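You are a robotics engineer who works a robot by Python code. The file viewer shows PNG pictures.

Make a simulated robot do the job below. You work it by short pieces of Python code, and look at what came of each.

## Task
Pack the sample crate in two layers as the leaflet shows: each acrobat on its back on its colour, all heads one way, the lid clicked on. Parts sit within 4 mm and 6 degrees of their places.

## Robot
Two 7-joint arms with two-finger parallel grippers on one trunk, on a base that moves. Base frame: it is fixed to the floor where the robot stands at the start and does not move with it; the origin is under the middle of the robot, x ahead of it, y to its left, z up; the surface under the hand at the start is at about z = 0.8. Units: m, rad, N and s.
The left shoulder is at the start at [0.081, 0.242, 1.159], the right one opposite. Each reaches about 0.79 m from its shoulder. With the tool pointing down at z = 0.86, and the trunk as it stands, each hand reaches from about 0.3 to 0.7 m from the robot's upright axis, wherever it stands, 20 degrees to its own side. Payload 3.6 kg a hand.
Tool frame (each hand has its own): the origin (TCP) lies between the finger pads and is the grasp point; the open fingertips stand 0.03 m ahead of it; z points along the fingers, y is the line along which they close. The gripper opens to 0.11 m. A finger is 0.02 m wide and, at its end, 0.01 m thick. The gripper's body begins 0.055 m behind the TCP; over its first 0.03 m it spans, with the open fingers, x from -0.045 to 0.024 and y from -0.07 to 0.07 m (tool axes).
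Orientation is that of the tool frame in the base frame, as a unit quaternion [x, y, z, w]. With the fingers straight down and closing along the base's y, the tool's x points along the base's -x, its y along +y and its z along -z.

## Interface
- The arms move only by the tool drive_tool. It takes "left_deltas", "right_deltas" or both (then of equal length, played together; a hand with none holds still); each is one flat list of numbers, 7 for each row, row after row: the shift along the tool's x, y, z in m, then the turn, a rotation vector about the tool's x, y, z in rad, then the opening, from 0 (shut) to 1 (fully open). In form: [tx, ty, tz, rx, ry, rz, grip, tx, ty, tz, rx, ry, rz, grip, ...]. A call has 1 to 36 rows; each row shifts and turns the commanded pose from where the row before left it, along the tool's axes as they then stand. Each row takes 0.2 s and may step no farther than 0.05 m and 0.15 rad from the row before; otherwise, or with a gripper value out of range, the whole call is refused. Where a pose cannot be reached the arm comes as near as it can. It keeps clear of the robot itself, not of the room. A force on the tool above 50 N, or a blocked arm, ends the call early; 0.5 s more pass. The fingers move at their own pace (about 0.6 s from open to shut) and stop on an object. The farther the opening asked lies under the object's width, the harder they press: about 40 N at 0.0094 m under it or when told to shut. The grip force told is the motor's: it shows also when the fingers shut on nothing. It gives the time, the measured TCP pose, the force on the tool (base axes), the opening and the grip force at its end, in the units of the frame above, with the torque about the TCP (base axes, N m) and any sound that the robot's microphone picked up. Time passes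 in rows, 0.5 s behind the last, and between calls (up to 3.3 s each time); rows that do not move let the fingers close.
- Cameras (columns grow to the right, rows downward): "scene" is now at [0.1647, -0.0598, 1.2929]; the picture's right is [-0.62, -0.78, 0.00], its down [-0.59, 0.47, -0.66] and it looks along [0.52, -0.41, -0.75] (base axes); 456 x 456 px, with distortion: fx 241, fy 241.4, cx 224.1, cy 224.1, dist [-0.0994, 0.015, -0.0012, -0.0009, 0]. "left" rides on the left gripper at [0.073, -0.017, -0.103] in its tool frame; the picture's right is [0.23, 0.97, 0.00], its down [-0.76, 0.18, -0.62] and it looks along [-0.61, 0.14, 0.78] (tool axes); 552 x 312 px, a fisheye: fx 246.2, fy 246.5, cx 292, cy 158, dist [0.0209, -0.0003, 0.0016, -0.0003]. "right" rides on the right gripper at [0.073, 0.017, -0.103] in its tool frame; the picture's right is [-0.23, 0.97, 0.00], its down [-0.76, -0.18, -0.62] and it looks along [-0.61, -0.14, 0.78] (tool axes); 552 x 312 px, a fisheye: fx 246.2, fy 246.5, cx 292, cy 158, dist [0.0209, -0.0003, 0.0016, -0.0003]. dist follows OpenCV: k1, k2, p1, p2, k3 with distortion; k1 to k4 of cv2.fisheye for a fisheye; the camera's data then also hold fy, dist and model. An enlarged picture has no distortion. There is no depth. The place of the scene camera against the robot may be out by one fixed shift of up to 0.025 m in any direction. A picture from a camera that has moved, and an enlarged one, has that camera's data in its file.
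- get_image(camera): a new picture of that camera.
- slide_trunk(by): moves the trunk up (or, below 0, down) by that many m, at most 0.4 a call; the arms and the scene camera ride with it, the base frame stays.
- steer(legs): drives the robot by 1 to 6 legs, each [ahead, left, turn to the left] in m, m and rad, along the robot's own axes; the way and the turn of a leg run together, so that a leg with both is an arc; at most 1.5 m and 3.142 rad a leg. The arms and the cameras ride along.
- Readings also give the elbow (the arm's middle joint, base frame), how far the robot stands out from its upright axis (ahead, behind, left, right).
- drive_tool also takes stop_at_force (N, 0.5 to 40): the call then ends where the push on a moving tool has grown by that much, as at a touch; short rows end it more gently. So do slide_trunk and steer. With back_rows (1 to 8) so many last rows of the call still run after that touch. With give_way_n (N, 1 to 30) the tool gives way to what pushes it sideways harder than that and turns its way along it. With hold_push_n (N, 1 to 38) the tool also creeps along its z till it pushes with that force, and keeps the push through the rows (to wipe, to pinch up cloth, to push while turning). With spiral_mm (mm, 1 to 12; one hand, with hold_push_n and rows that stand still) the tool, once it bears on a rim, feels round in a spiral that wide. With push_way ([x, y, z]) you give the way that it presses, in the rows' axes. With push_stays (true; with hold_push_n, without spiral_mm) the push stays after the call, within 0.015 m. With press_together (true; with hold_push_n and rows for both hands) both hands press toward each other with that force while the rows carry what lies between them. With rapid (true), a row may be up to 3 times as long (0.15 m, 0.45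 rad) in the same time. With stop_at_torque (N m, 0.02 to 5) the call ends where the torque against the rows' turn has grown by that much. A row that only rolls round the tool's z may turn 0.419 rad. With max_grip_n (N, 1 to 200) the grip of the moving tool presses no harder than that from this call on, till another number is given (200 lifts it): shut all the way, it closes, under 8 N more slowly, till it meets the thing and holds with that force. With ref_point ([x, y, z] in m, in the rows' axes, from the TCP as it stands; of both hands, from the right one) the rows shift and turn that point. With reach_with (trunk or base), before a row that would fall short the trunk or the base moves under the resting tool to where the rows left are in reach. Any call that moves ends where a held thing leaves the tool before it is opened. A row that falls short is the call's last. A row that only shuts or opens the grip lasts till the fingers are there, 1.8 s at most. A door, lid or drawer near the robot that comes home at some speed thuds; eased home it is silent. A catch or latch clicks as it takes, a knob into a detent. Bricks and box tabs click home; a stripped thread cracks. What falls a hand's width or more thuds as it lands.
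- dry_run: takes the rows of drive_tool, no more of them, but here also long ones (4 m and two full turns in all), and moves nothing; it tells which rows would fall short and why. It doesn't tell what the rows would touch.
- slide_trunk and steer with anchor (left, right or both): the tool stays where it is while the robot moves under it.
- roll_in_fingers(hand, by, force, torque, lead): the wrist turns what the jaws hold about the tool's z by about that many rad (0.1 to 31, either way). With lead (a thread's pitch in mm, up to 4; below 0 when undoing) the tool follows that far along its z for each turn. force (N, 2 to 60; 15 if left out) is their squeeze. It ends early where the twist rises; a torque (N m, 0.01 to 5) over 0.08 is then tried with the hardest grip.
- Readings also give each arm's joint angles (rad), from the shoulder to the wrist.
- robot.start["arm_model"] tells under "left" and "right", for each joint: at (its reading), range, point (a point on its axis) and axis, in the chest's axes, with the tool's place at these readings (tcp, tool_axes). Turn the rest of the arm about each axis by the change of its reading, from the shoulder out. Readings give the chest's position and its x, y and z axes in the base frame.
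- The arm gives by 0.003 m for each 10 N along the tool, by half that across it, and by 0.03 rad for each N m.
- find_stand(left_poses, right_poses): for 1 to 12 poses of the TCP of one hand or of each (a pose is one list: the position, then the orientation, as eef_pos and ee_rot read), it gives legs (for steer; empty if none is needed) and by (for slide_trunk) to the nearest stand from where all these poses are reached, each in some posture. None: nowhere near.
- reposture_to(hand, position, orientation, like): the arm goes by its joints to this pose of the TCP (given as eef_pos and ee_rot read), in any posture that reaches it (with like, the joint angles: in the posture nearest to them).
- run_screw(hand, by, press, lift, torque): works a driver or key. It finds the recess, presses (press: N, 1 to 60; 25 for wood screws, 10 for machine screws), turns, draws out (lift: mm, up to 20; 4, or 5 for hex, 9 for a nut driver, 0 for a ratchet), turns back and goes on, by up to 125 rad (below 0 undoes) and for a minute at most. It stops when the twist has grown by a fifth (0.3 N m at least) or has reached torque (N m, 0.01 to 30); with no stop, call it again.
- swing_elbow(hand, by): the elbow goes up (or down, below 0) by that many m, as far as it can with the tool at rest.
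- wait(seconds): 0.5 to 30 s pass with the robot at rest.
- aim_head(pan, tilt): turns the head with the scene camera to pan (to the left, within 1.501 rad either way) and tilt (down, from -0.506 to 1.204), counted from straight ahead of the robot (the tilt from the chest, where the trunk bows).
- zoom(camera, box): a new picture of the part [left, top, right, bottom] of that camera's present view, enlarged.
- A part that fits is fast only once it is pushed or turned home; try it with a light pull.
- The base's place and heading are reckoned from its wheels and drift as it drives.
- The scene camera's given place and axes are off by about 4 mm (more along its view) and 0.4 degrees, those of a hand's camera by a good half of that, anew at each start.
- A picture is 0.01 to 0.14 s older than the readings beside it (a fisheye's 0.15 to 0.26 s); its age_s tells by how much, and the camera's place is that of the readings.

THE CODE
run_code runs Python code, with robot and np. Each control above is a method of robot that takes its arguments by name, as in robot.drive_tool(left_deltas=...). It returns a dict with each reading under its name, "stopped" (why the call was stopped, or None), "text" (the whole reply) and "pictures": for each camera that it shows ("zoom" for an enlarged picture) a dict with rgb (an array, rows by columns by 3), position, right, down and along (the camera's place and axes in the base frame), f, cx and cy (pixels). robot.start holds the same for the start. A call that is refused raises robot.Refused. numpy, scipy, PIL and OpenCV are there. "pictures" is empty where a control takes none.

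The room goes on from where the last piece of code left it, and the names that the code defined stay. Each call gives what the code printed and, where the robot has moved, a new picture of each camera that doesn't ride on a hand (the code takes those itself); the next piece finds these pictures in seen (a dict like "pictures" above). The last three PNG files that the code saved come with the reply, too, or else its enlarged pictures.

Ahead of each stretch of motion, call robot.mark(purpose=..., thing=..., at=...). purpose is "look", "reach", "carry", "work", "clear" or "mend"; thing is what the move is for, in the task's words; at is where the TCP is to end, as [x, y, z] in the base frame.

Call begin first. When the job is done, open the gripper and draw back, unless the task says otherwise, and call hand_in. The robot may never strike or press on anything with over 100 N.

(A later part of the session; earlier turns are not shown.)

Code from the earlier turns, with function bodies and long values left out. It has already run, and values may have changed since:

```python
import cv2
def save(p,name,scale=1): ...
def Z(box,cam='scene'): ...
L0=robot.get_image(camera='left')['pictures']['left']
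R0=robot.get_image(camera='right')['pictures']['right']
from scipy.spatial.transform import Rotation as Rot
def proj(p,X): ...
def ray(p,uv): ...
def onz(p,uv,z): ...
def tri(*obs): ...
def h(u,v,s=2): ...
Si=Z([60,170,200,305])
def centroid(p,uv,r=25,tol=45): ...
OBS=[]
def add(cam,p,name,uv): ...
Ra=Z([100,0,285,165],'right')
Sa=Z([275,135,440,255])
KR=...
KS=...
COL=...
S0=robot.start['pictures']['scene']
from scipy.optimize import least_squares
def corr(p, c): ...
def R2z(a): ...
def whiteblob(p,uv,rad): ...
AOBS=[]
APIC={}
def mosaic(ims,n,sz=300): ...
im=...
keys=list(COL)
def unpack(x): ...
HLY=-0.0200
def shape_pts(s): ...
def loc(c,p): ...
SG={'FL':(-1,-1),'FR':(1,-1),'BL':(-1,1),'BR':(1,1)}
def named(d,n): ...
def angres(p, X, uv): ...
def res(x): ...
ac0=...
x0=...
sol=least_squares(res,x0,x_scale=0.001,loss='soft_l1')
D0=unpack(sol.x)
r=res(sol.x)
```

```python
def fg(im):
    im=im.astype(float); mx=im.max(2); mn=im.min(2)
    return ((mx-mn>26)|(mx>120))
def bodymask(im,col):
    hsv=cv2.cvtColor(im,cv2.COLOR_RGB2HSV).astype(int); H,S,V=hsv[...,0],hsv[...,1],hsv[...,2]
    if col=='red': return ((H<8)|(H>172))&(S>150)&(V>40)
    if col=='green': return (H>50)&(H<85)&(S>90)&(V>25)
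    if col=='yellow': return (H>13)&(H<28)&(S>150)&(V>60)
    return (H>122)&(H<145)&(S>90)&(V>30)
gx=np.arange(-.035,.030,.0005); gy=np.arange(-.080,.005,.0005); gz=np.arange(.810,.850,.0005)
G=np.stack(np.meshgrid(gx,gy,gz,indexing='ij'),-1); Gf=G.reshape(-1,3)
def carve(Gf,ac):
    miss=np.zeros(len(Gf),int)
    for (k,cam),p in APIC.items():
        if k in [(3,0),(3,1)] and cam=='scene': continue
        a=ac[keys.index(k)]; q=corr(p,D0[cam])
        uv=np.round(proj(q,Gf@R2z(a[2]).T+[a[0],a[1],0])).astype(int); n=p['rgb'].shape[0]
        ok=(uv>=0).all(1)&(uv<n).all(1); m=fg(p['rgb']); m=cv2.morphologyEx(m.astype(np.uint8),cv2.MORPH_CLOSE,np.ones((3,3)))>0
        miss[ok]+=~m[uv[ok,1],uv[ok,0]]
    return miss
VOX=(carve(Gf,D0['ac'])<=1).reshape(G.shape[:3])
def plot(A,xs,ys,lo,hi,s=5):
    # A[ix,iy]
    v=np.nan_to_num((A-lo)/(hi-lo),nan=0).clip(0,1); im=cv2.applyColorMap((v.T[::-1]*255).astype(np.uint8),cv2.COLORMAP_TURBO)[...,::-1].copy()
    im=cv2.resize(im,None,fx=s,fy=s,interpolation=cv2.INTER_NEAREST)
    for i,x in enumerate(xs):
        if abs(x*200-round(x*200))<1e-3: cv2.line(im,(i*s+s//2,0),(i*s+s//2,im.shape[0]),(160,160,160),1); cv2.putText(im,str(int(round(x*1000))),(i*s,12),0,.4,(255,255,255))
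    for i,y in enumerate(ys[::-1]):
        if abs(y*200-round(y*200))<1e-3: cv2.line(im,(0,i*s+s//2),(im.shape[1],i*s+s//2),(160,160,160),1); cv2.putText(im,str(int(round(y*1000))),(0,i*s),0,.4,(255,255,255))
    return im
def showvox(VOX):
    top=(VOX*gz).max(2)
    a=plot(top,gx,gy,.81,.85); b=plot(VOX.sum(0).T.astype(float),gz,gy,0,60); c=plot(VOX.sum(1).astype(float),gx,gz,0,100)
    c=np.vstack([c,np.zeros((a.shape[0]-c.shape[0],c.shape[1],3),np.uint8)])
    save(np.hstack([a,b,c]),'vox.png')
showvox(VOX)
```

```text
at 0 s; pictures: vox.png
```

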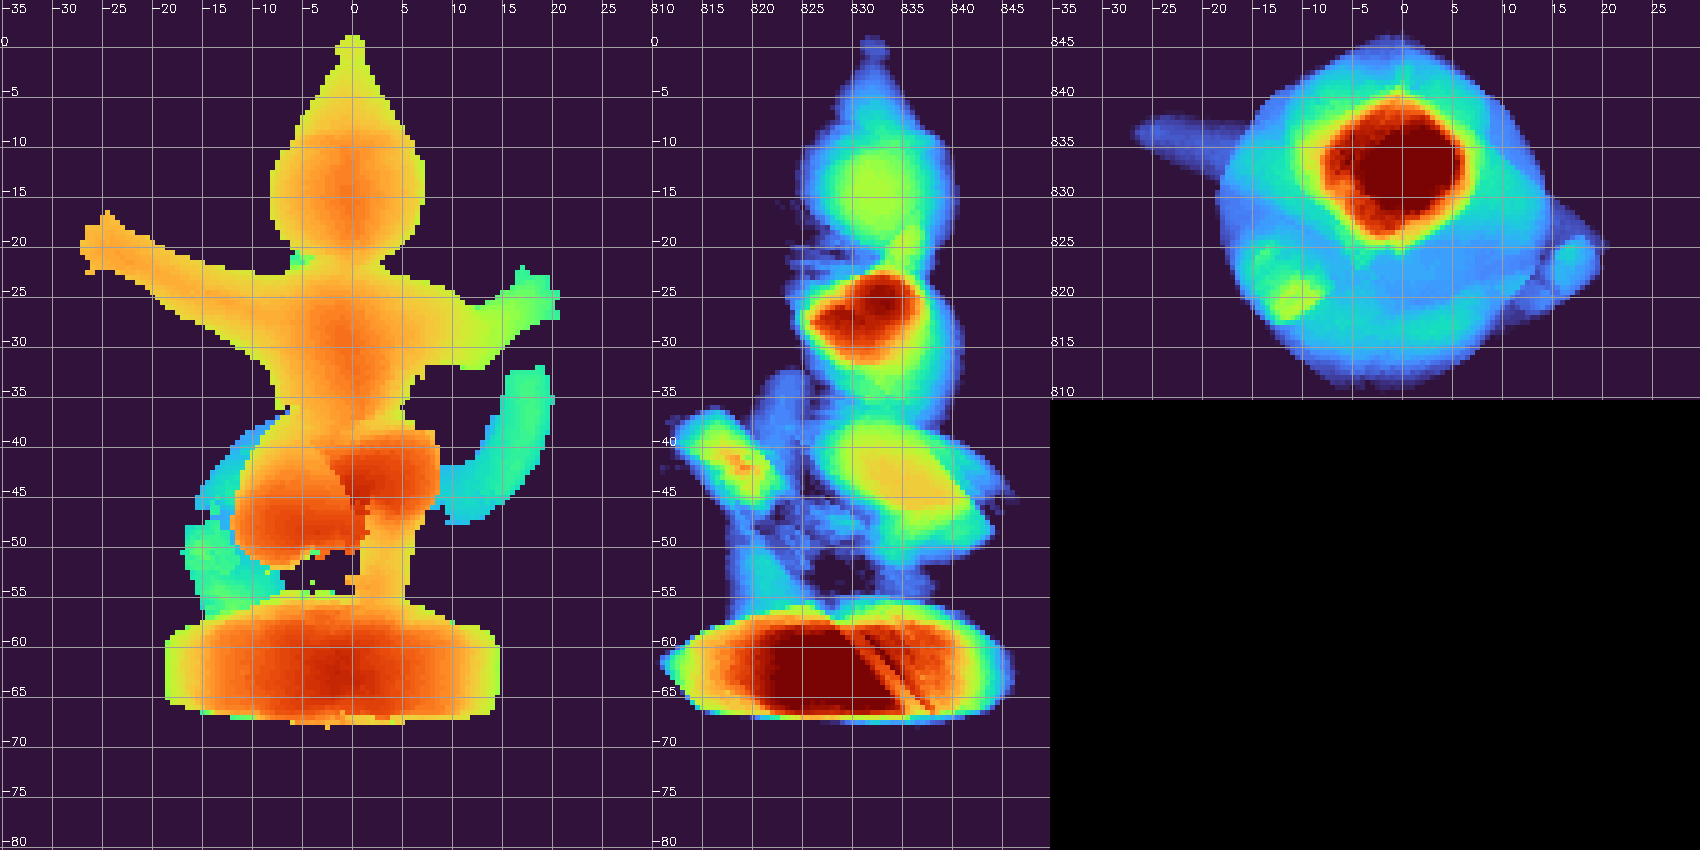

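```python
def ortho(p,O,ex,ey,xr,yr,res=0.00025):
    xs=np.arange(xr[0],xr[1],res); ys=np.arange(yr[1],yr[0],-res)
    X=np.asarray(O)+xs[None,:,None]*np.asarray(ex)+ys[:,None,None]*np.asarray(ey)
    uv=proj(p,X).astype(np.float32)
    return cv2.remap(p['rgb'],uv[...,0],uv[...,1],cv2.INTER_CUBIC)
def grid(im,xr,yr,res=0.00025,step=0.01,col=(255,255,0)):
    im=im.copy(); ov=im.copy()
    for x in np.arange(np.ceil(xr[0]/step-1e-6)*step,xr[1],step):
        u=int(round((x-xr[0])/res)); cv2.line(ov,(u,0),(u,im.shape[0]),col,1); cv2.putText(im,str(int(round(x*1000))),(u+2,12),0,.4,(255,255,255))
    for y in np.arange(np.ceil(yr[0]/step-1e-6)*step,yr[1],step):
        v=int(round((yr[1]-y)/res)); cv2.line(ov,(0,v),(im.shape[1],v),col,1); cv2.putText(im,str(int(round(y*1000))),(2,v-2),0,.4,(255,255,255))
    return cv2.addWeighted(im,.7,ov,.3,0)
def pose(st,hand): return np.array(st[hand+'_eef_pos'],float),Rot.from_quat(st[hand+'_ee_rot']).as_matrix()
st=robot.start
pR,RR=pose(st,'right'); pL,RL=pose(st,'left')
Rf1=Z([115,115,245,245],'right'); Rf2=Z([370,75,500,205],'right')
Sf=Z([340,0,456,125]); Sf2=Z([120,110,230,230])
xr=(.04,.095);yr=(-.07,.04)
a=grid(ortho(corr(Rf2,D0['right']),pR+RR[:,0]*.01,RR[:,1],RR[:,2],xr,yr,.00015),xr,yr,.00015,.005)
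b=grid(ortho(corr(Rf1,D0['right']),pR+RR[:,0]*.01,-RR[:,1],RR[:,2],xr,yr,.00015),xr,yr,.00015,.005)
c=grid(ortho(corr(Sf2,D0['scene']),pL+RL[:,0]*.01,-RL[:,1],RL[:,2],xr,yr,.00015),xr,yr,.00015,.005)
save(np.hstack([a,b,c]),'fing.png',1.3); save(np.hstack([Sf['rgb'],Sf2['rgb']]),'fing2.png',1.7)
```

```text
at 0 s; pictures: fing.png, fing2.png
```

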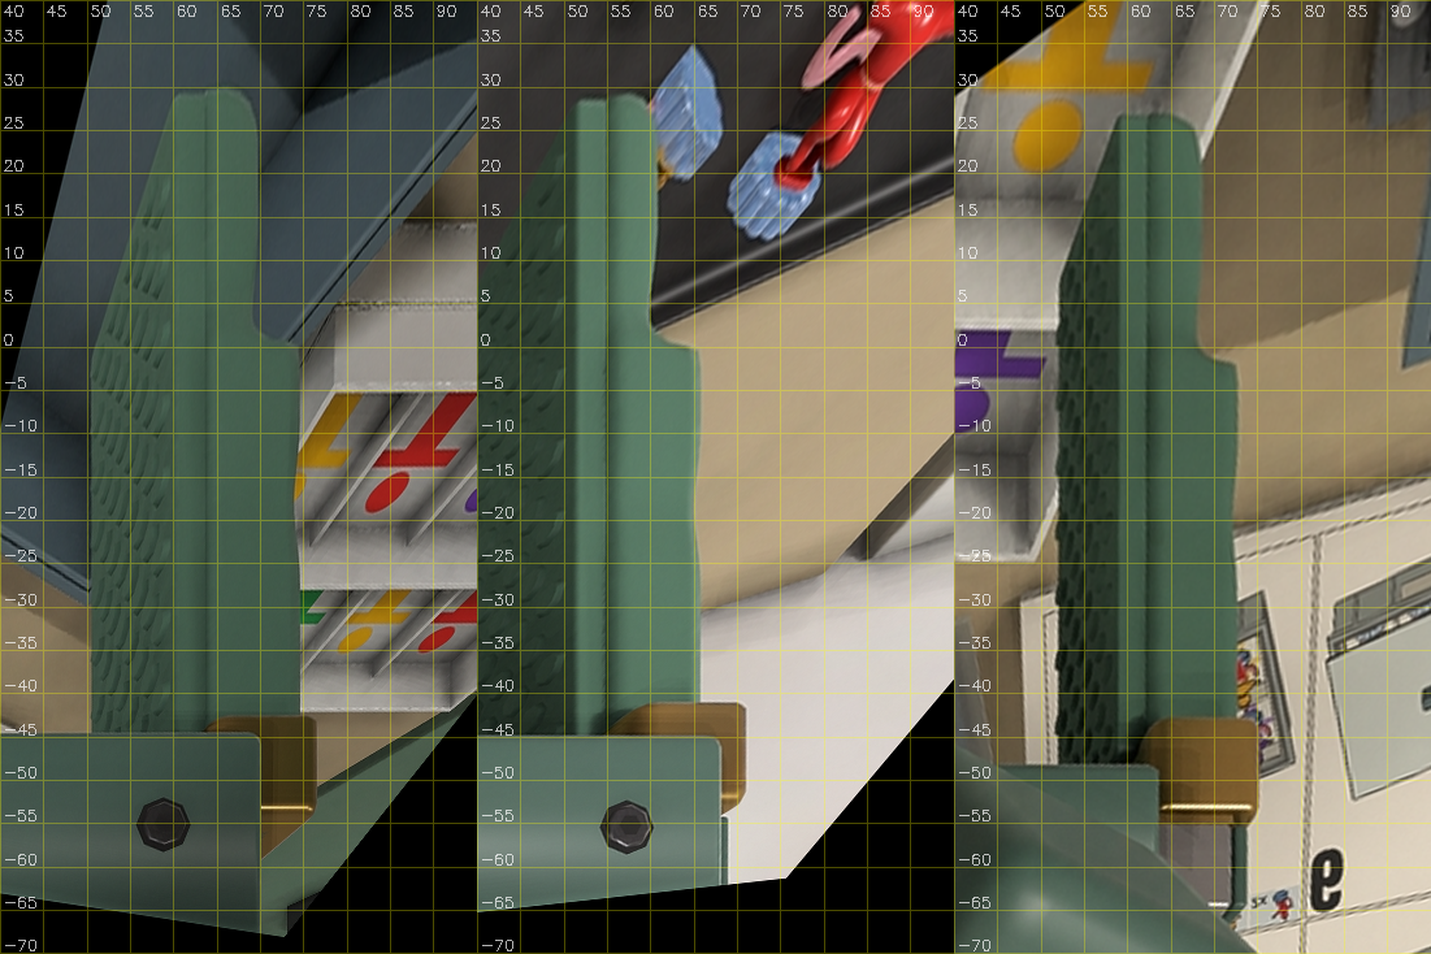

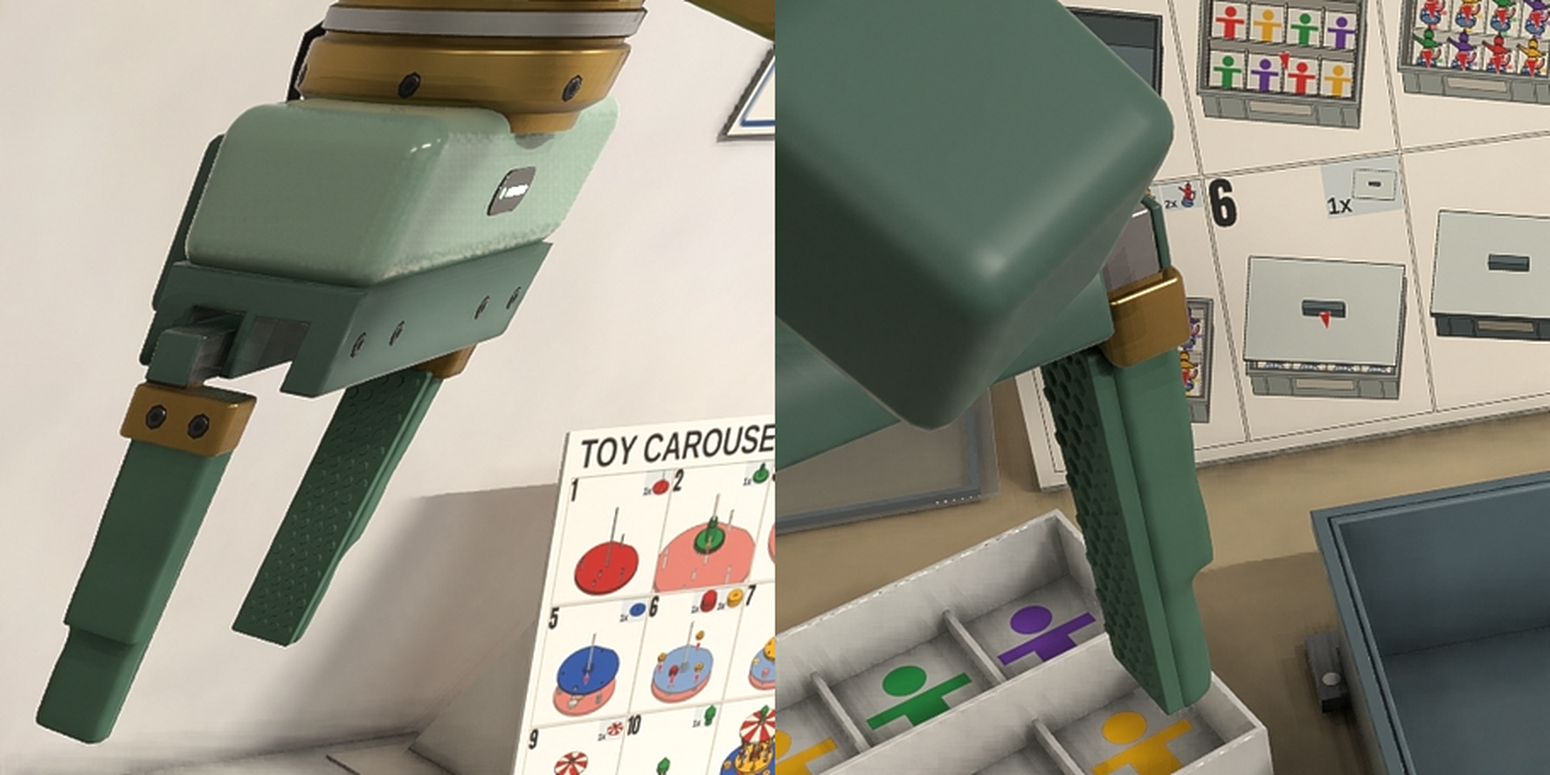

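```python
Lf1=Z([100,70,260,230],'left'); Lf2=Z([335,105,485,255],'left'); Rf1=Z([115,110,265,260],'right'); Rf2=Z([335,70,495,230],'right')
save(np.hstack([Lf1['rgb'],Lf2['rgb']]),'lf.png',1.8); save(np.hstack([Rf1['rgb'],Rf2['rgb']]),'rf.png',1.8)
```

```text
at 0 s; pictures: lf.png, rf.png
```

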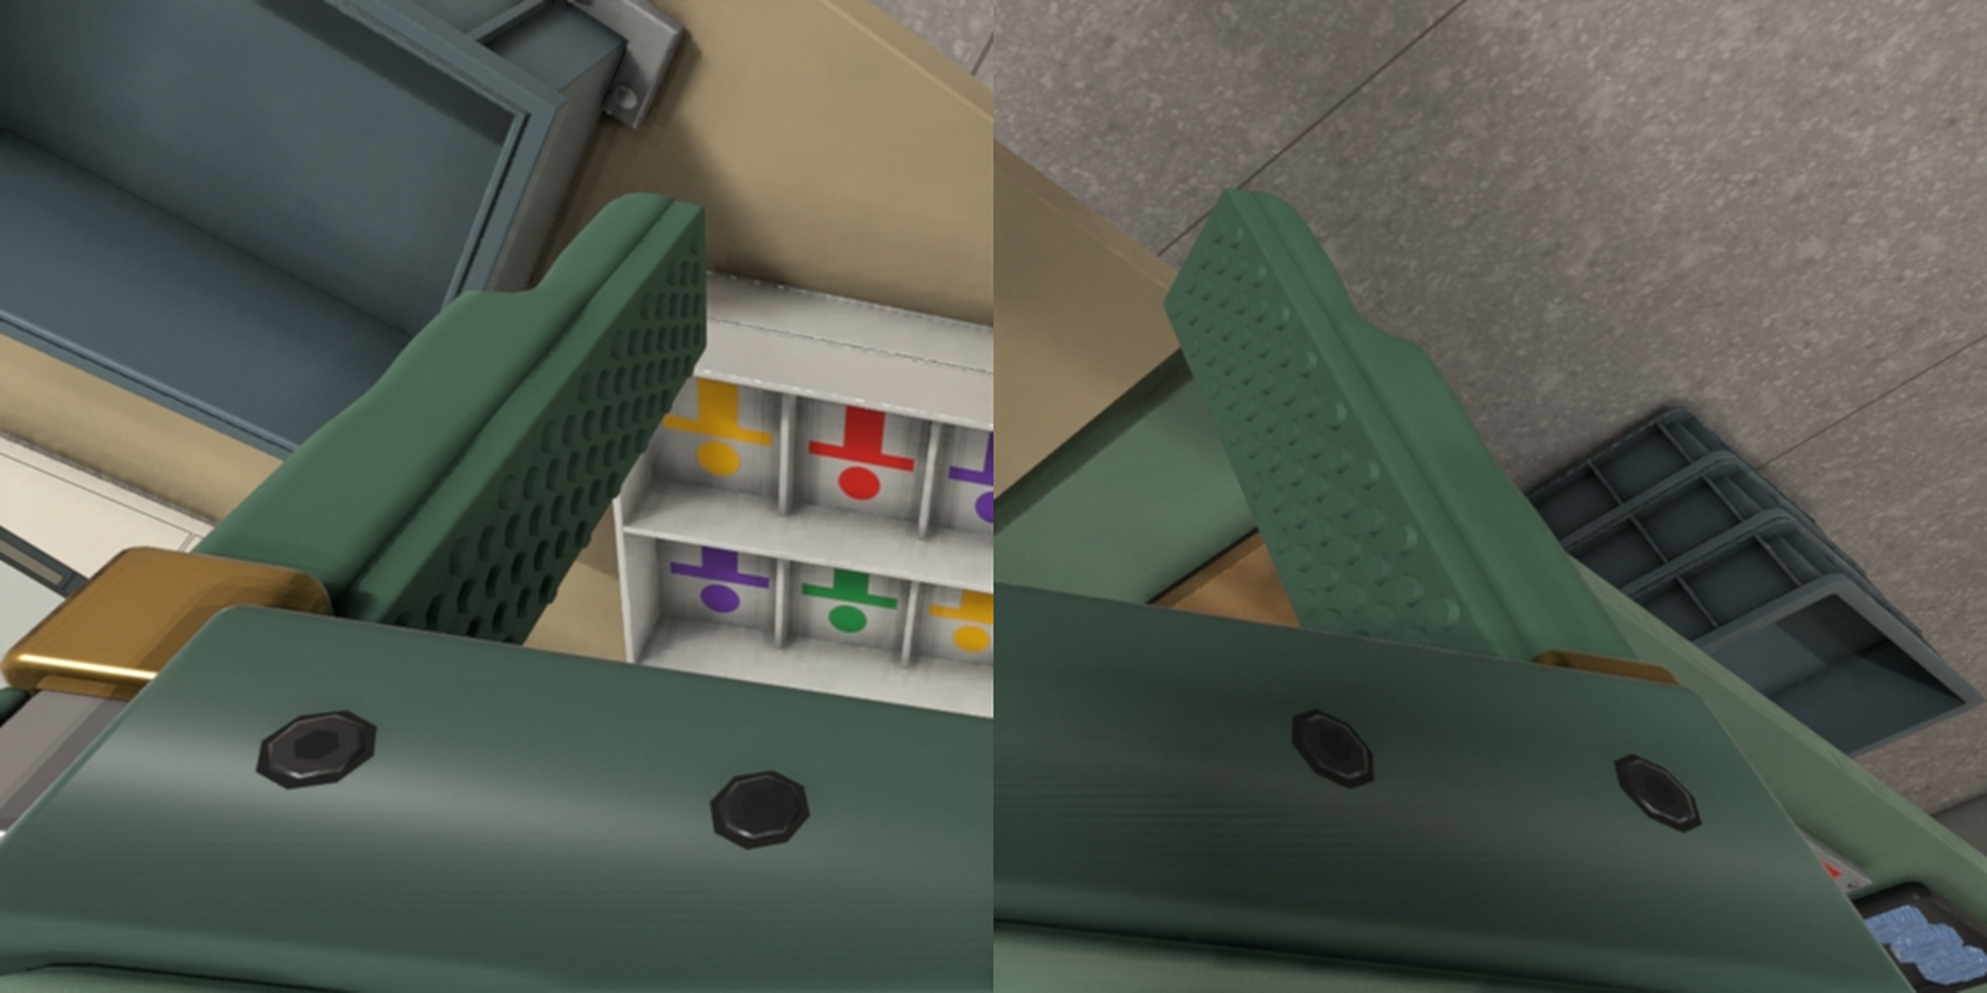

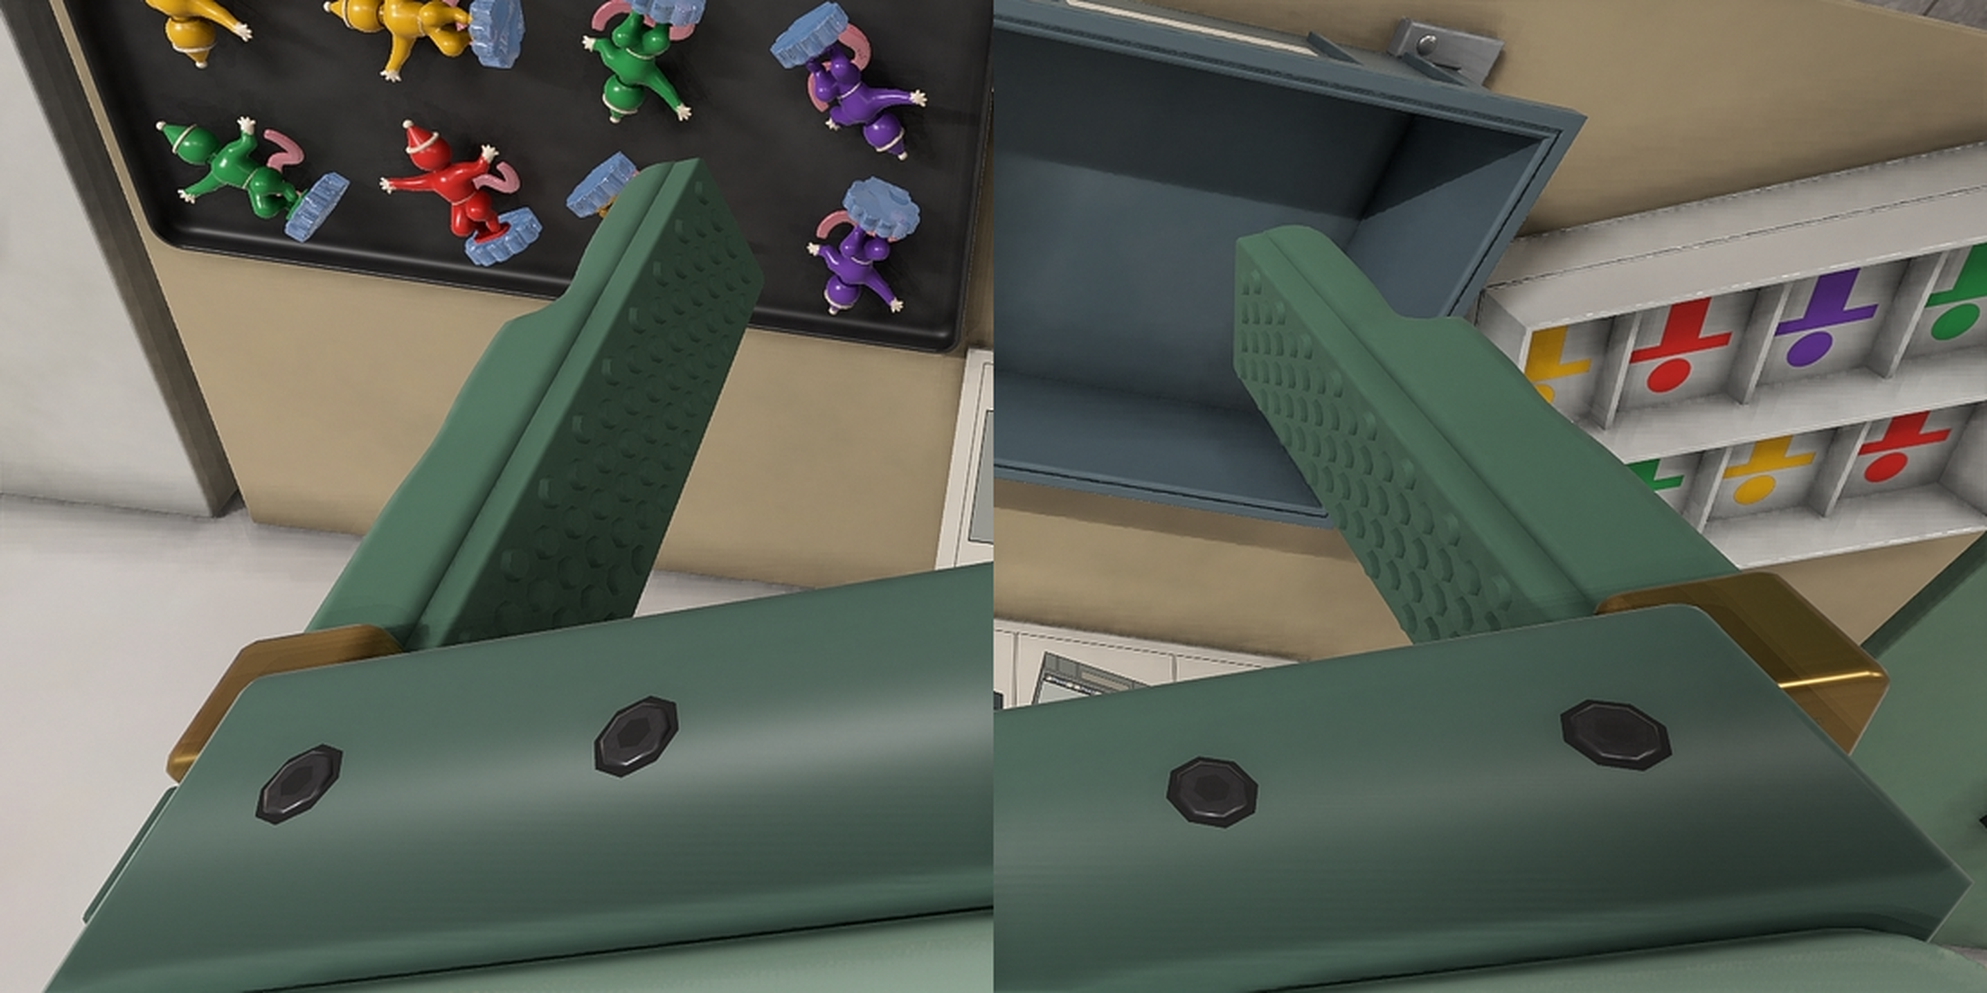

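```python
TOBS=[] # cam, pic, (p,R,w) of hand, feature, side, uv
o=993.6
def addT(cam,p,H,f,s,u,v,sc=1.8): TOBS.append((cam,p,H,f,s,np.array(h(u,v,sc))))
HLs=(pL,RL,0.110); HRs=(pR,RR,0.110)
for f,(u,v) in dict(tf=(704,206),tb=(706,347),so=(316,749),si=(759,810)).items(): addT('left',Lf1,HLs,f,-1,u,v)
for f,(u,v) in dict(tf=(1227,188),tb=(1164,304),so=(1657,793),si=(1332,749)).items(): addT('left',Lf2,HLs,f,1,u-o,v)
for f,(u,v) in dict(tf=(699,158),tb=(765,276),so=(299,784),si=(636,736)).items(): addT('right',Rf1,HRs,f,-1,u,v)
for f,(u,v) in dict(tf=(1236,238),tb=(1234,371),so=(1616,735),si=(1212,792)).items(): addT('right',Rf2,HRs,f,1,u-o,v)
addT('scene',Si,HLs,'tf',-1,941,431,2.5); addT('scene',Si,HLs,'tf',1,133,857,2.5)
def tfeat(g,f,s,w):
    if f=='tf': return np.array([g[0],s*(w/2+g[1]),g[2]])
    if f=='tb': return np.array([-g[0],s*(w/2+g[1]),g[2]])
    return np.array([g[3],s*(g[5] if f=='so' else g[6]),g[4]])
# drop the three poorly picked corners
OBS=[a for a in OBS if not((a[2]=='cr_FR' and a[0]=='right') or (a[2]=='cr_FL' and a[0]=='left') or (a[2]=='in_FL' and a[0]=='left'))]
def res2(x):
    g=x[-7:]; r=list(res(x[:-7])); d=unpack(x[:-7])
    r[-18:]=np.r_[d['left'][:3]/.004,d['left'][3:]/.003,d['right'][:3]/.004,d['right'][3:]/.003,d['scene'][:3]/.007,d['scene'][3:]/.015]
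    for cam,p,H,f,s,uv in TOBS:
        r+=list(angres(corr(p,d[cam]),H[0]+H[1]@tfeat(g,f,s,H[2]),uv)/(0.7 if cam=='scene' else 0.25 if f[0]=='t' else 0.1))
    r+=[(g[0]-.0098)/.0005,g[1]/.0005,(g[2]-.03)/.0007,(g[3]-.024)/.001]
    return np.array(r)
sol2=least_squares(res2,np.r_[sol.x,.01,0,.03,.024,-.065,.045,.025],x_scale=0.001,loss='soft_l1'); D0=unpack(sol2.x[:-7]); GF=sol2.x[-7:]
r=res2(sol2.x); print(np.sqrt((r**2).mean()),np.abs(r).max()); print(GF)
for k,v in D0.items():
    if k!='ac':print(k,v)
print(r[-4-2*len(TOBS):]); print(r[:2*len(OBS)].reshape(-1,2).T*.4)
cov=np.linalg.inv(sol2.jac.T@sol2.jac); print(np.sqrt(np.diag(cov))[:35])
```

```text
0.6693654334959411 4.565795035236875
[ 0.0097  0.0004  0.0298  0.023  -0.0635  0.0455  0.025 ]
left [-0.0087 -0.0012  0.0017  0.0008 -0.0014  0.0039]
right [ 0.0053  0.0012  0.0003 -0.0035 -0.0005  0.0016]
scene [ 0.0026  0.0019 -0.001  -0.0102  0.0077 -0.0128]
crate [ 0.4501 -0.3755 -1.9815  0.2609  0.1868  0.8875]
ins [ 0.5886 -0.0966 -1.5647  0.2388  0.1643  0.8744  0.801   0.0591 -0.0171  0.0641  0.84  ]
scr [ 0.3203 -0.4356  0.8094  0.4051 -0.2396  0.8094]
shape [ 0.8211 -0.0259  0.8255  0.0182 -0.0259  0.8147]
[ 0.3435 -1.1     0.2928 -1.0143 -0.0202 -1.4739  0.2605 -0.8891  0.0531  0.0303 -0.3394  0.583  -0.2212  2.1847 -0.0634  1.1916  0.9128 -0.1049 -0.2914
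  2.1531 -0.2564 -0.0842  0.0282 -0.0066  0.3718  0.9173  0.1589 -0.4447 -0.281  -0.0934  0.146  -0.0009  0.1338  0.374   0.1658  0.0537 -0.2981  0.7354
 -0.3295 -0.9853]
[[ 0.1292  0.1746  0.0382  0.0734 -0.0349  0.0377 -0.4808 -0.0231  0.0225 -0.1279  0.3699  0.0629 -0.0527  0.1403  0.0489  0.0828  0.1232  0.0623  0.5234
   0.1517  0.1894  0.137  -0.0602 -0.1503  0.0705  0.2279 -0.0797  0.2879  0.0655  0.155   0.0938 -0.0486  0.1848  0.0164 -0.044  -1.0814 -0.2659 -0.3837
  -0.0711  0.025   0.3795 -0.2209 -0.4777  0.0139  0.0053 -0.0156 -0.8283]
 [-0.081   0.0187  0.2766  0.1962  0.2629  0.0182  0.5254  0.1947  0.037   0.0823  0.2707 -0.0126  0.5452  0.147  -0.0874 -0.1182 -0.1705 -0.1652 -0.2643
  -0.2736 -0.2029 -0.1799  0.3463  0.0786 -0.0772  0.2179  0.2841 -0.3173 -0.3204 -0.1997 -0.0077 -0.05   -0.1559 -0.2009 -0.2686  1.8263  1.546   0.053
  -0.5688 -0.8319  0.125  -0.0221  0.4045  0.6827  0.1047  0.2375 -0.0831]]
[0.0017 0.001  0.001  0.0002 0.0006 0.0012 0.0017 0.001  0.0009 0.0002 0.0006 0.0013 0.0011 0.001  0.0009 0.0007 0.0007 0.0012 0.001  0.0004 0.0018 0.0005
 0.0005 0.0014 0.0012 0.0004 0.0014 0.0005 0.0006 0.0014 0.0016 0.0001 0.0004 0.0004 0.0014]
at 0 s; pictures: none, as the robot has not moved
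```

```python
S0c=corr(S0,D0['scene']); cr=D0['crate']; ex=R2z(cr[2])[:,0]; ey=R2z(cr[2])[:,1]   # ex: right, ey: away
print(ex,ey)
big=Z([0,60,456,400]); 
xr=(-.5,.9); yr=(.0,1.05)
a=grid(ortho(S0c,[0,0,.801],ex,ey,xr,yr,.001),xr,yr,.001,.1)
b=grid(ortho(corr(L0,D0['left']),[0,0,.801],ex,ey,xr,yr,.001),xr,yr,.001,.1)
c=grid(ortho(corr(R0,D0['right']),[0,0,.801],ex,ey,xr,yr,.001),xr,yr,.001,.1)
save(a,'oa.png');save(b,'ob.png');save(c,'oc.png')
T=lambda p:np.array([p[0]*ex[0]+p[1]*ex[1],p[0]*ey[0]+p[1]*ey[1]])
print('crate',T(cr),'ins',T(D0['ins']))
for k,a in zip(keys,D0['ac']): print(k,COL[k],T(loc(a,[-.002,-.046,0])),round(np.degrees((a[2]-cr[2]+np.pi)%(2*np.pi)-np.pi)))
```

```text
[-0.3993 -0.9168  0.    ] [ 0.9168 -0.3993  0.    ]
crate [0.1646 0.5626] ins [-0.1464  0.5782]
(0, 0) red [0.4046 0.4967] 108
(0, 1) red [0.4799 0.504 ] 178
(0, 2) purple [0.5719 0.4785] 5
(0, 3) green [0.6517 0.5029] -162
(1, 0) green [0.3995 0.5679] 22
(1, 1) purple [0.4761 0.5913] -165
(1, 2) red [0.5727 0.5667] 8
(1, 3) yellow [0.6441 0.5801] -100
(2, 0) purple [0.4028 0.6588] 43
(2, 1) green [0.4787 0.654 ] -17
(2, 2) yellow [0.556  0.6649] -86
(2, 3) yellow [0.6604 0.6566] 4
(3, 0) purple [0.386  0.7411] -15
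(3, 1) yellow [0.4914 0.7479] 46
(3, 2) red [0.5587 0.7562] -149
(3, 3) green [0.6448 0.7606] -120
at 0 s; pictures: oa.png, ob.png, oc.png
```

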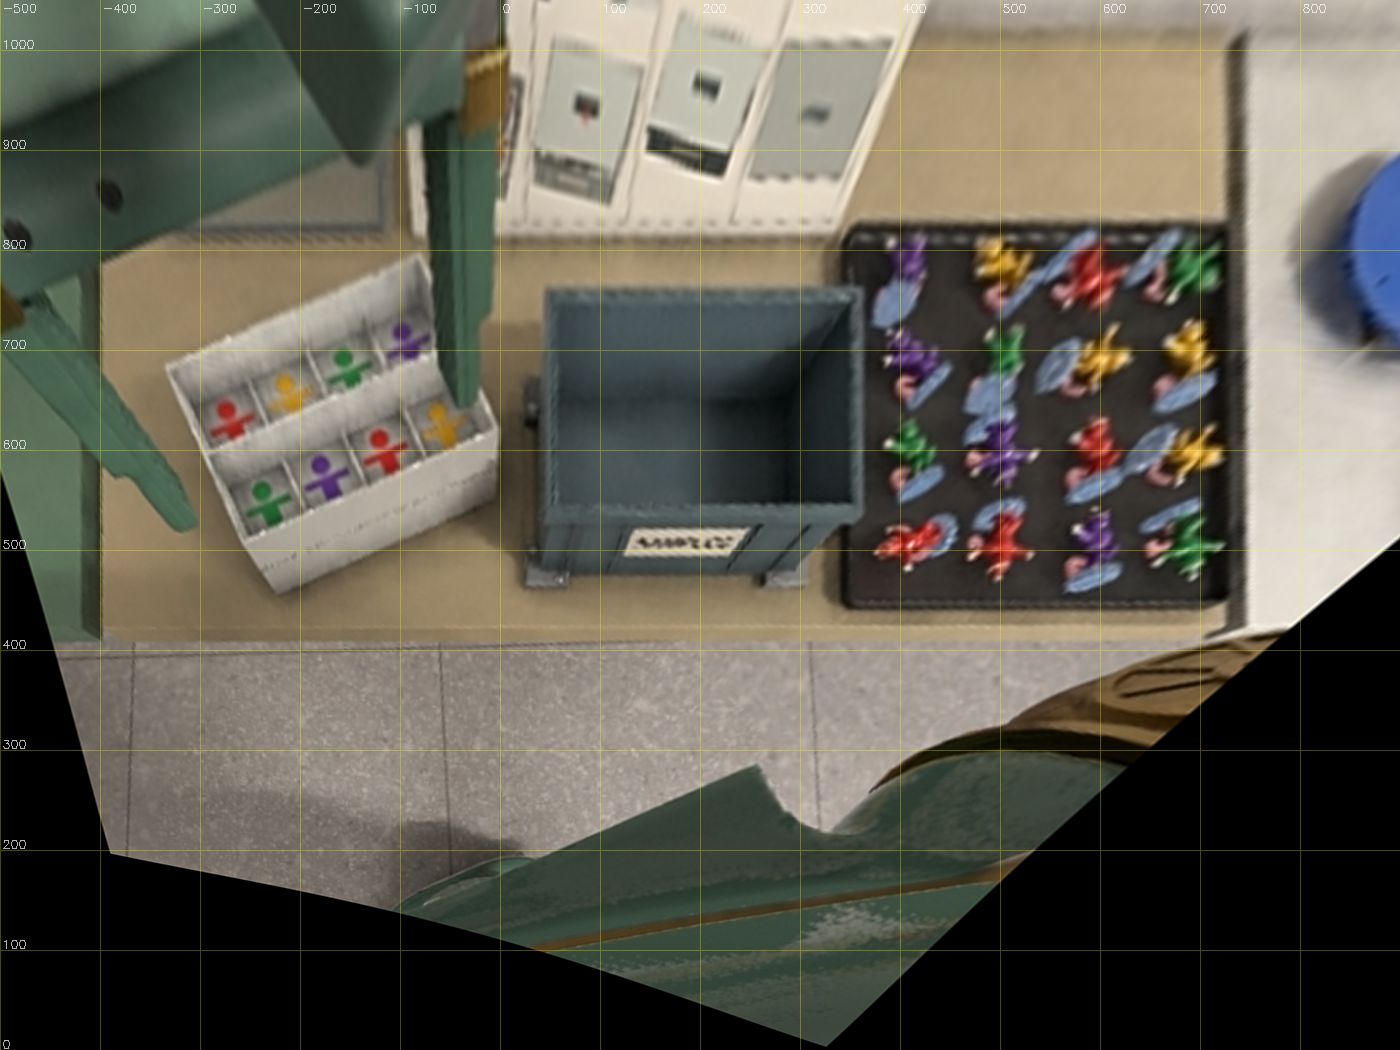

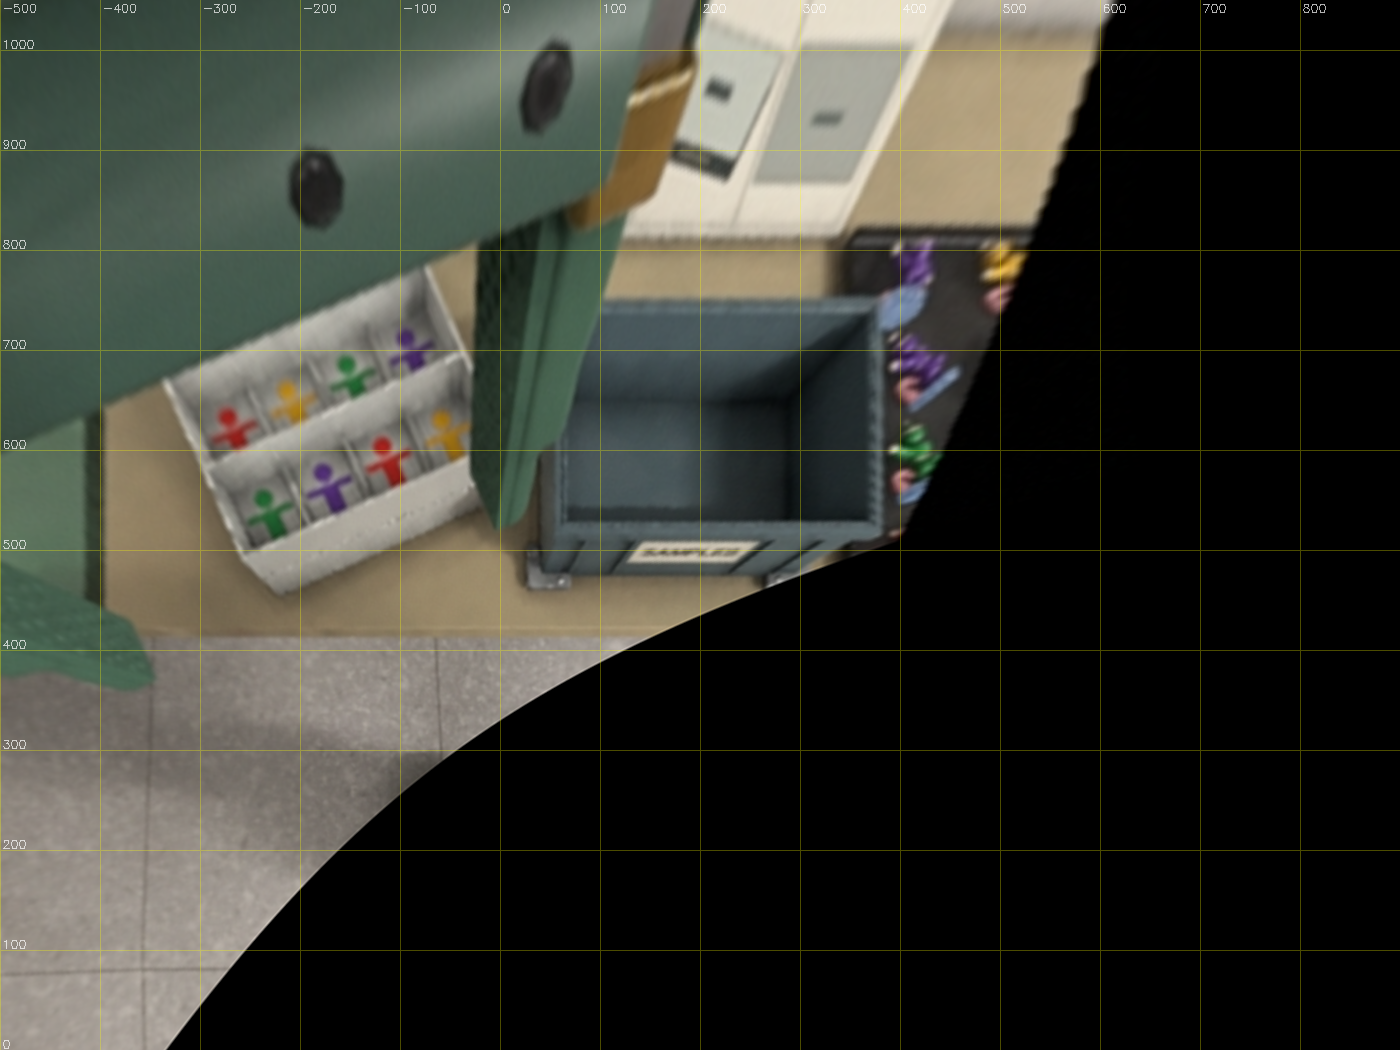

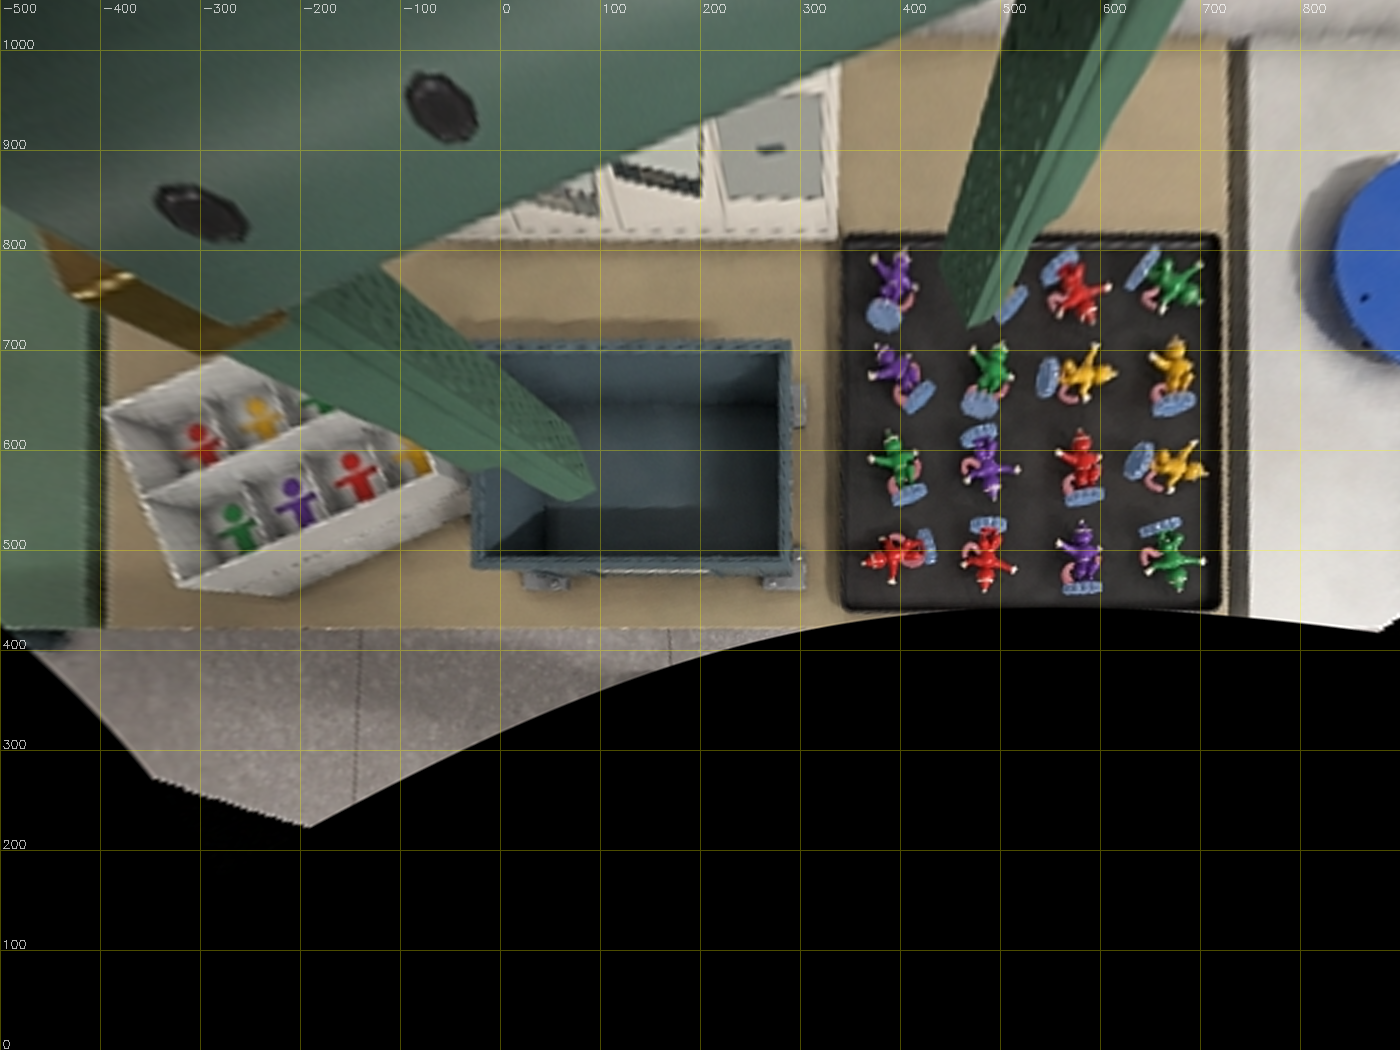

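```python
AM=robot.start['arm_model']
def fk(hand,q,full=False):
    m=AM[hand]; R=np.eye(3); t=np.zeros(3); pts=[];axs=[]
    for i in range(7):
        a=np.array(m['axis'][i]);a=a/np.linalg.norm(a); p=np.array(m['point'][i])
        pts.append(R@p+t); axs.append(R@a)
        Ri=Rot.from_rotvec(a*(q[i]-m['at'][i])).as_matrix(); t=t+R@(p-Ri@p); R=R@Ri
    U,_,Vt=np.linalg.svd(np.array(m['tool_axes']).T); P=R@np.array(m['tcp'])+t; Rt=R@U@Vt
    return (P,Rt,np.array(pts),np.array(axs)) if full else (P,Rt)
def ik(hand,P,R,q0,it=60,margin=0.03):
    q=np.array(q0,float); lim=np.array(AM[hand]['range'])
    for _ in range(it):
        p,r,pts,ax=fk(hand,q,True); e=np.r_[P-p,Rot.from_matrix(R@r.T).as_rotvec()*.3]
        if np.linalg.norm(e)<2e-4: break
        J=np.vstack([np.cross(ax,p-pts).T,ax.T*.3])
        w=np.ones(7); dq=J.T@np.linalg.solve(J@J.T+1e-4*np.eye(6),e)
        w[((q<=lim[:,0]+margin+1e-6)&(dq<0))|((q>=lim[:,1]-margin-1e-6)&(dq>0))]=0
        Jw=J*w; dq=Jw.T@np.linalg.solve(Jw@Jw.T+1e-4*np.eye(6),e); dq*=min(1,.4/(np.abs(dq).max()+1e-9))
        q=np.clip(q+dq,lim[:,0]+margin,lim[:,1]-margin)
    return q,np.linalg.norm(e)
def Rdown(yaw): # yaw: world angle of the direction AWAY from the camera side (0 = start pose)
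    return R2z(yaw)@np.array([[-1,0,0],[0,1,0],[0,0,-1.]])
TH=cr[2]+np.pi/2
W=lambda a,b,z: a*ex+b*ey+np.array([0,0,z])
def PQ(p,yaw): return list(map(float,p))+list(map(float,Rot.from_matrix(Rdown(yaw)).as_quat()))
rp=[PQ(W(.645,.76,.845),TH+np.radians(-120)),PQ(W(.645,.76,.93),TH+np.radians(-120)),PQ(W(.65,.5,.845),TH),PQ(W(.386,.74,.845),TH),PQ(W(.075,.6,.85),TH),PQ(W(.075,.52,.85),TH),PQ(W(.25,.52,.97),TH)]
lp=[PQ(W(-.146,.578,.88),TH+np.radians(114)),PQ(W(.165,.563,.84),TH+np.pi/2),PQ(W(.165,.563,.97),TH+np.pi/2)]
print(robot.find_stand(left_poses=lp,right_poses=rp)['text'])
print(robot.find_stand(right_poses=rp)['text'])
print(robot.find_stand(left_poses=[PQ(W(-.24,.905,.85),TH+np.pi/2)]+lp[1:])['text'])
print(robot.find_stand(left_poses=[PQ(W(-.24,.905,.85),TH+np.pi/2)]+lp,right_poses=rp)['text'])
print(np.degrees(TH))
```

```text
legs: [[0.15, -0.225, 0.0], [0.0, 0.0, -0.262]]
by: 0.1
legs: [[0.0, -0.3, 0.0], [0.0, 0.0, 0.262]]
by: 0.0
legs: [[0.225, -0.075, 0.0], [0.0, 0.0, -1.047]]
by: 0.0
legs: None
by: None
-23.532367121810953
at 0 s; pictures: scene
```

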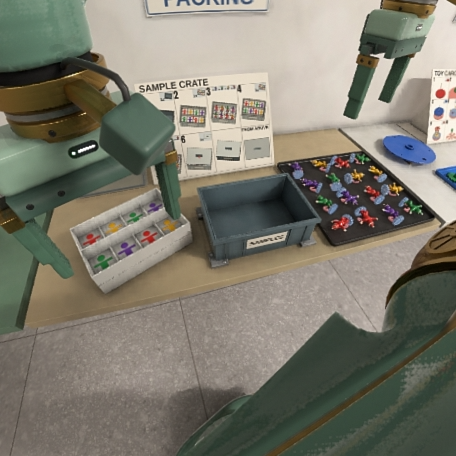

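```python
def chest_for(a0,b0,hd):
    Rb=R2z(TH+hd); Rc_=np.array(st['chest axes']).T; return W(a0,b0,0)+Rb@np.array([.061,.002,1.1629]),Rb@Rc_
rng=np.random.default_rng(0)
def sols(hand,ch,p,R,n=40):
    P=ch[1].T@(p-ch[0]); Rr=ch[1].T@R; lim=np.array(AM[hand]['range']); out=[]
    for i in range(n):
        q,e=ik(hand,P,Rr,rng.uniform(lim[:,0],lim[:,1]))
        if e<1e-3:
            el=ch[0]+ch[1]@fk(hand,q,True)[2][3]; out.append(np.r_[q,T(el),el[2]])
    return np.array(sorted(out,key=lambda r:(r[5]>0,r[-1])))
ch=chest_for(.23,.11,np.radians(12))
np.set_printoptions(precision=2)
for nm,p in [('crate',W(.165,.56,.85)),('far',W(.645,.76,.845)),('near',W(.40,.5,.845))]:
    print(nm); print(sols('right',ch,p,Rdown(TH),24))
np.set_printoptions(precision=4)
b1=Z([130,340,330,456]); b2=Z([250,0,400,60],'left'); save(np.hstack([b1['rgb'],cv2.resize(b2['rgb'],(456,456))]),'base.png',1.5)
```

```text
crate
[[ 0.85  0.08 -0.83  1.68  1.86 -2.82  2.45  0.41  0.45  0.93]
 [ 2.13 -0.05 -2.48  1.68  2.27 -0.79  1.71  0.35  0.52  1.26]
 [ 0.92  0.13 -0.92  1.68  2.75  2.65 -2.97  0.42  0.46  0.94]
 [ 1.21  0.28 -1.29  1.68 -2.81  2.14 -2.38  0.45  0.51  1.01]
 [ 1.48  0.31 -1.63  1.68 -2.38  1.76 -2.08  0.45  0.54  1.08]
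 [ 2.02  0.07 -2.33  1.68 -1.55  0.98 -1.8   0.38  0.54  1.23]
 [ 2.1  -0.01 -2.43  1.68 -1.37  0.85 -1.82  0.36  0.53  1.25]]
far
[[ 1.06  0.41  0.46  0.84  0.68 -2.24  0.39  0.53  0.5   1.  ]
 [ 1.08  0.37  0.56  0.84  0.56 -2.22  0.33  0.52  0.5   1.  ]
 [ 1.11  0.84 -0.65  0.84  1.62 -1.93  0.64  0.62  0.47  1.05]
 [ 1.84  0.86 -2.44  0.84  2.56 -1.25  0.34  0.62  0.5   1.16]
 [ 1.11  0.33  0.66  0.84  2.01  2.2   1.85  0.51  0.5   1.01]
 [ 1.    0.61 -0.    0.84  2.78  2.18  2.19  0.58  0.48  1.01]
 [ 1.09  0.83 -0.6   0.84 -2.82  1.95  2.51  0.62  0.47  1.04]
 [ 1.59  0.16  1.8   0.84  1.09  1.57  1.87  0.46  0.55  1.11]]
near
[[ 0.35  0.68 -0.4   2.32  2.08 -2.83  2.3   0.62  0.35  0.92]
 [ 0.35  0.68 -0.4   2.32  2.08 -2.83  2.3   0.62  0.35  0.92]
 [ 0.35  0.69 -0.41  2.32  2.06 -2.81  2.29  0.62  0.35  0.92]
 [ 1.27  1.11 -1.54  2.32  1.68 -1.72  1.97  0.68  0.44  1.09]
 [ 1.78  1.05 -2.11  2.32  1.62 -1.41  1.95  0.66  0.47  1.15]
 [ 1.97  0.97 -2.35  2.32  1.59 -1.24  1.94  0.65  0.48  1.18]
 [ 2.08  0.89 -2.49  2.32  1.57 -1.13  1.94  0.63  0.49  1.21]
 [ 0.36  0.7  -0.42  2.32  2.74  2.78  2.97  0.62  0.35  0.92]
 [ 2.12  0.86 -2.54  2.32 -2.17  1.08 -1.78  0.63  0.49  1.22]
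 [ 2.12  0.86 -2.54  2.32 -2.17  1.08 -1.78  0.63  0.49  1.22]
 [-0.85  2.54  0.33  2.32 -2.05  0.73 -1.55  0.56  0.51  1.27]]
at 0 s; pictures: base.png
```

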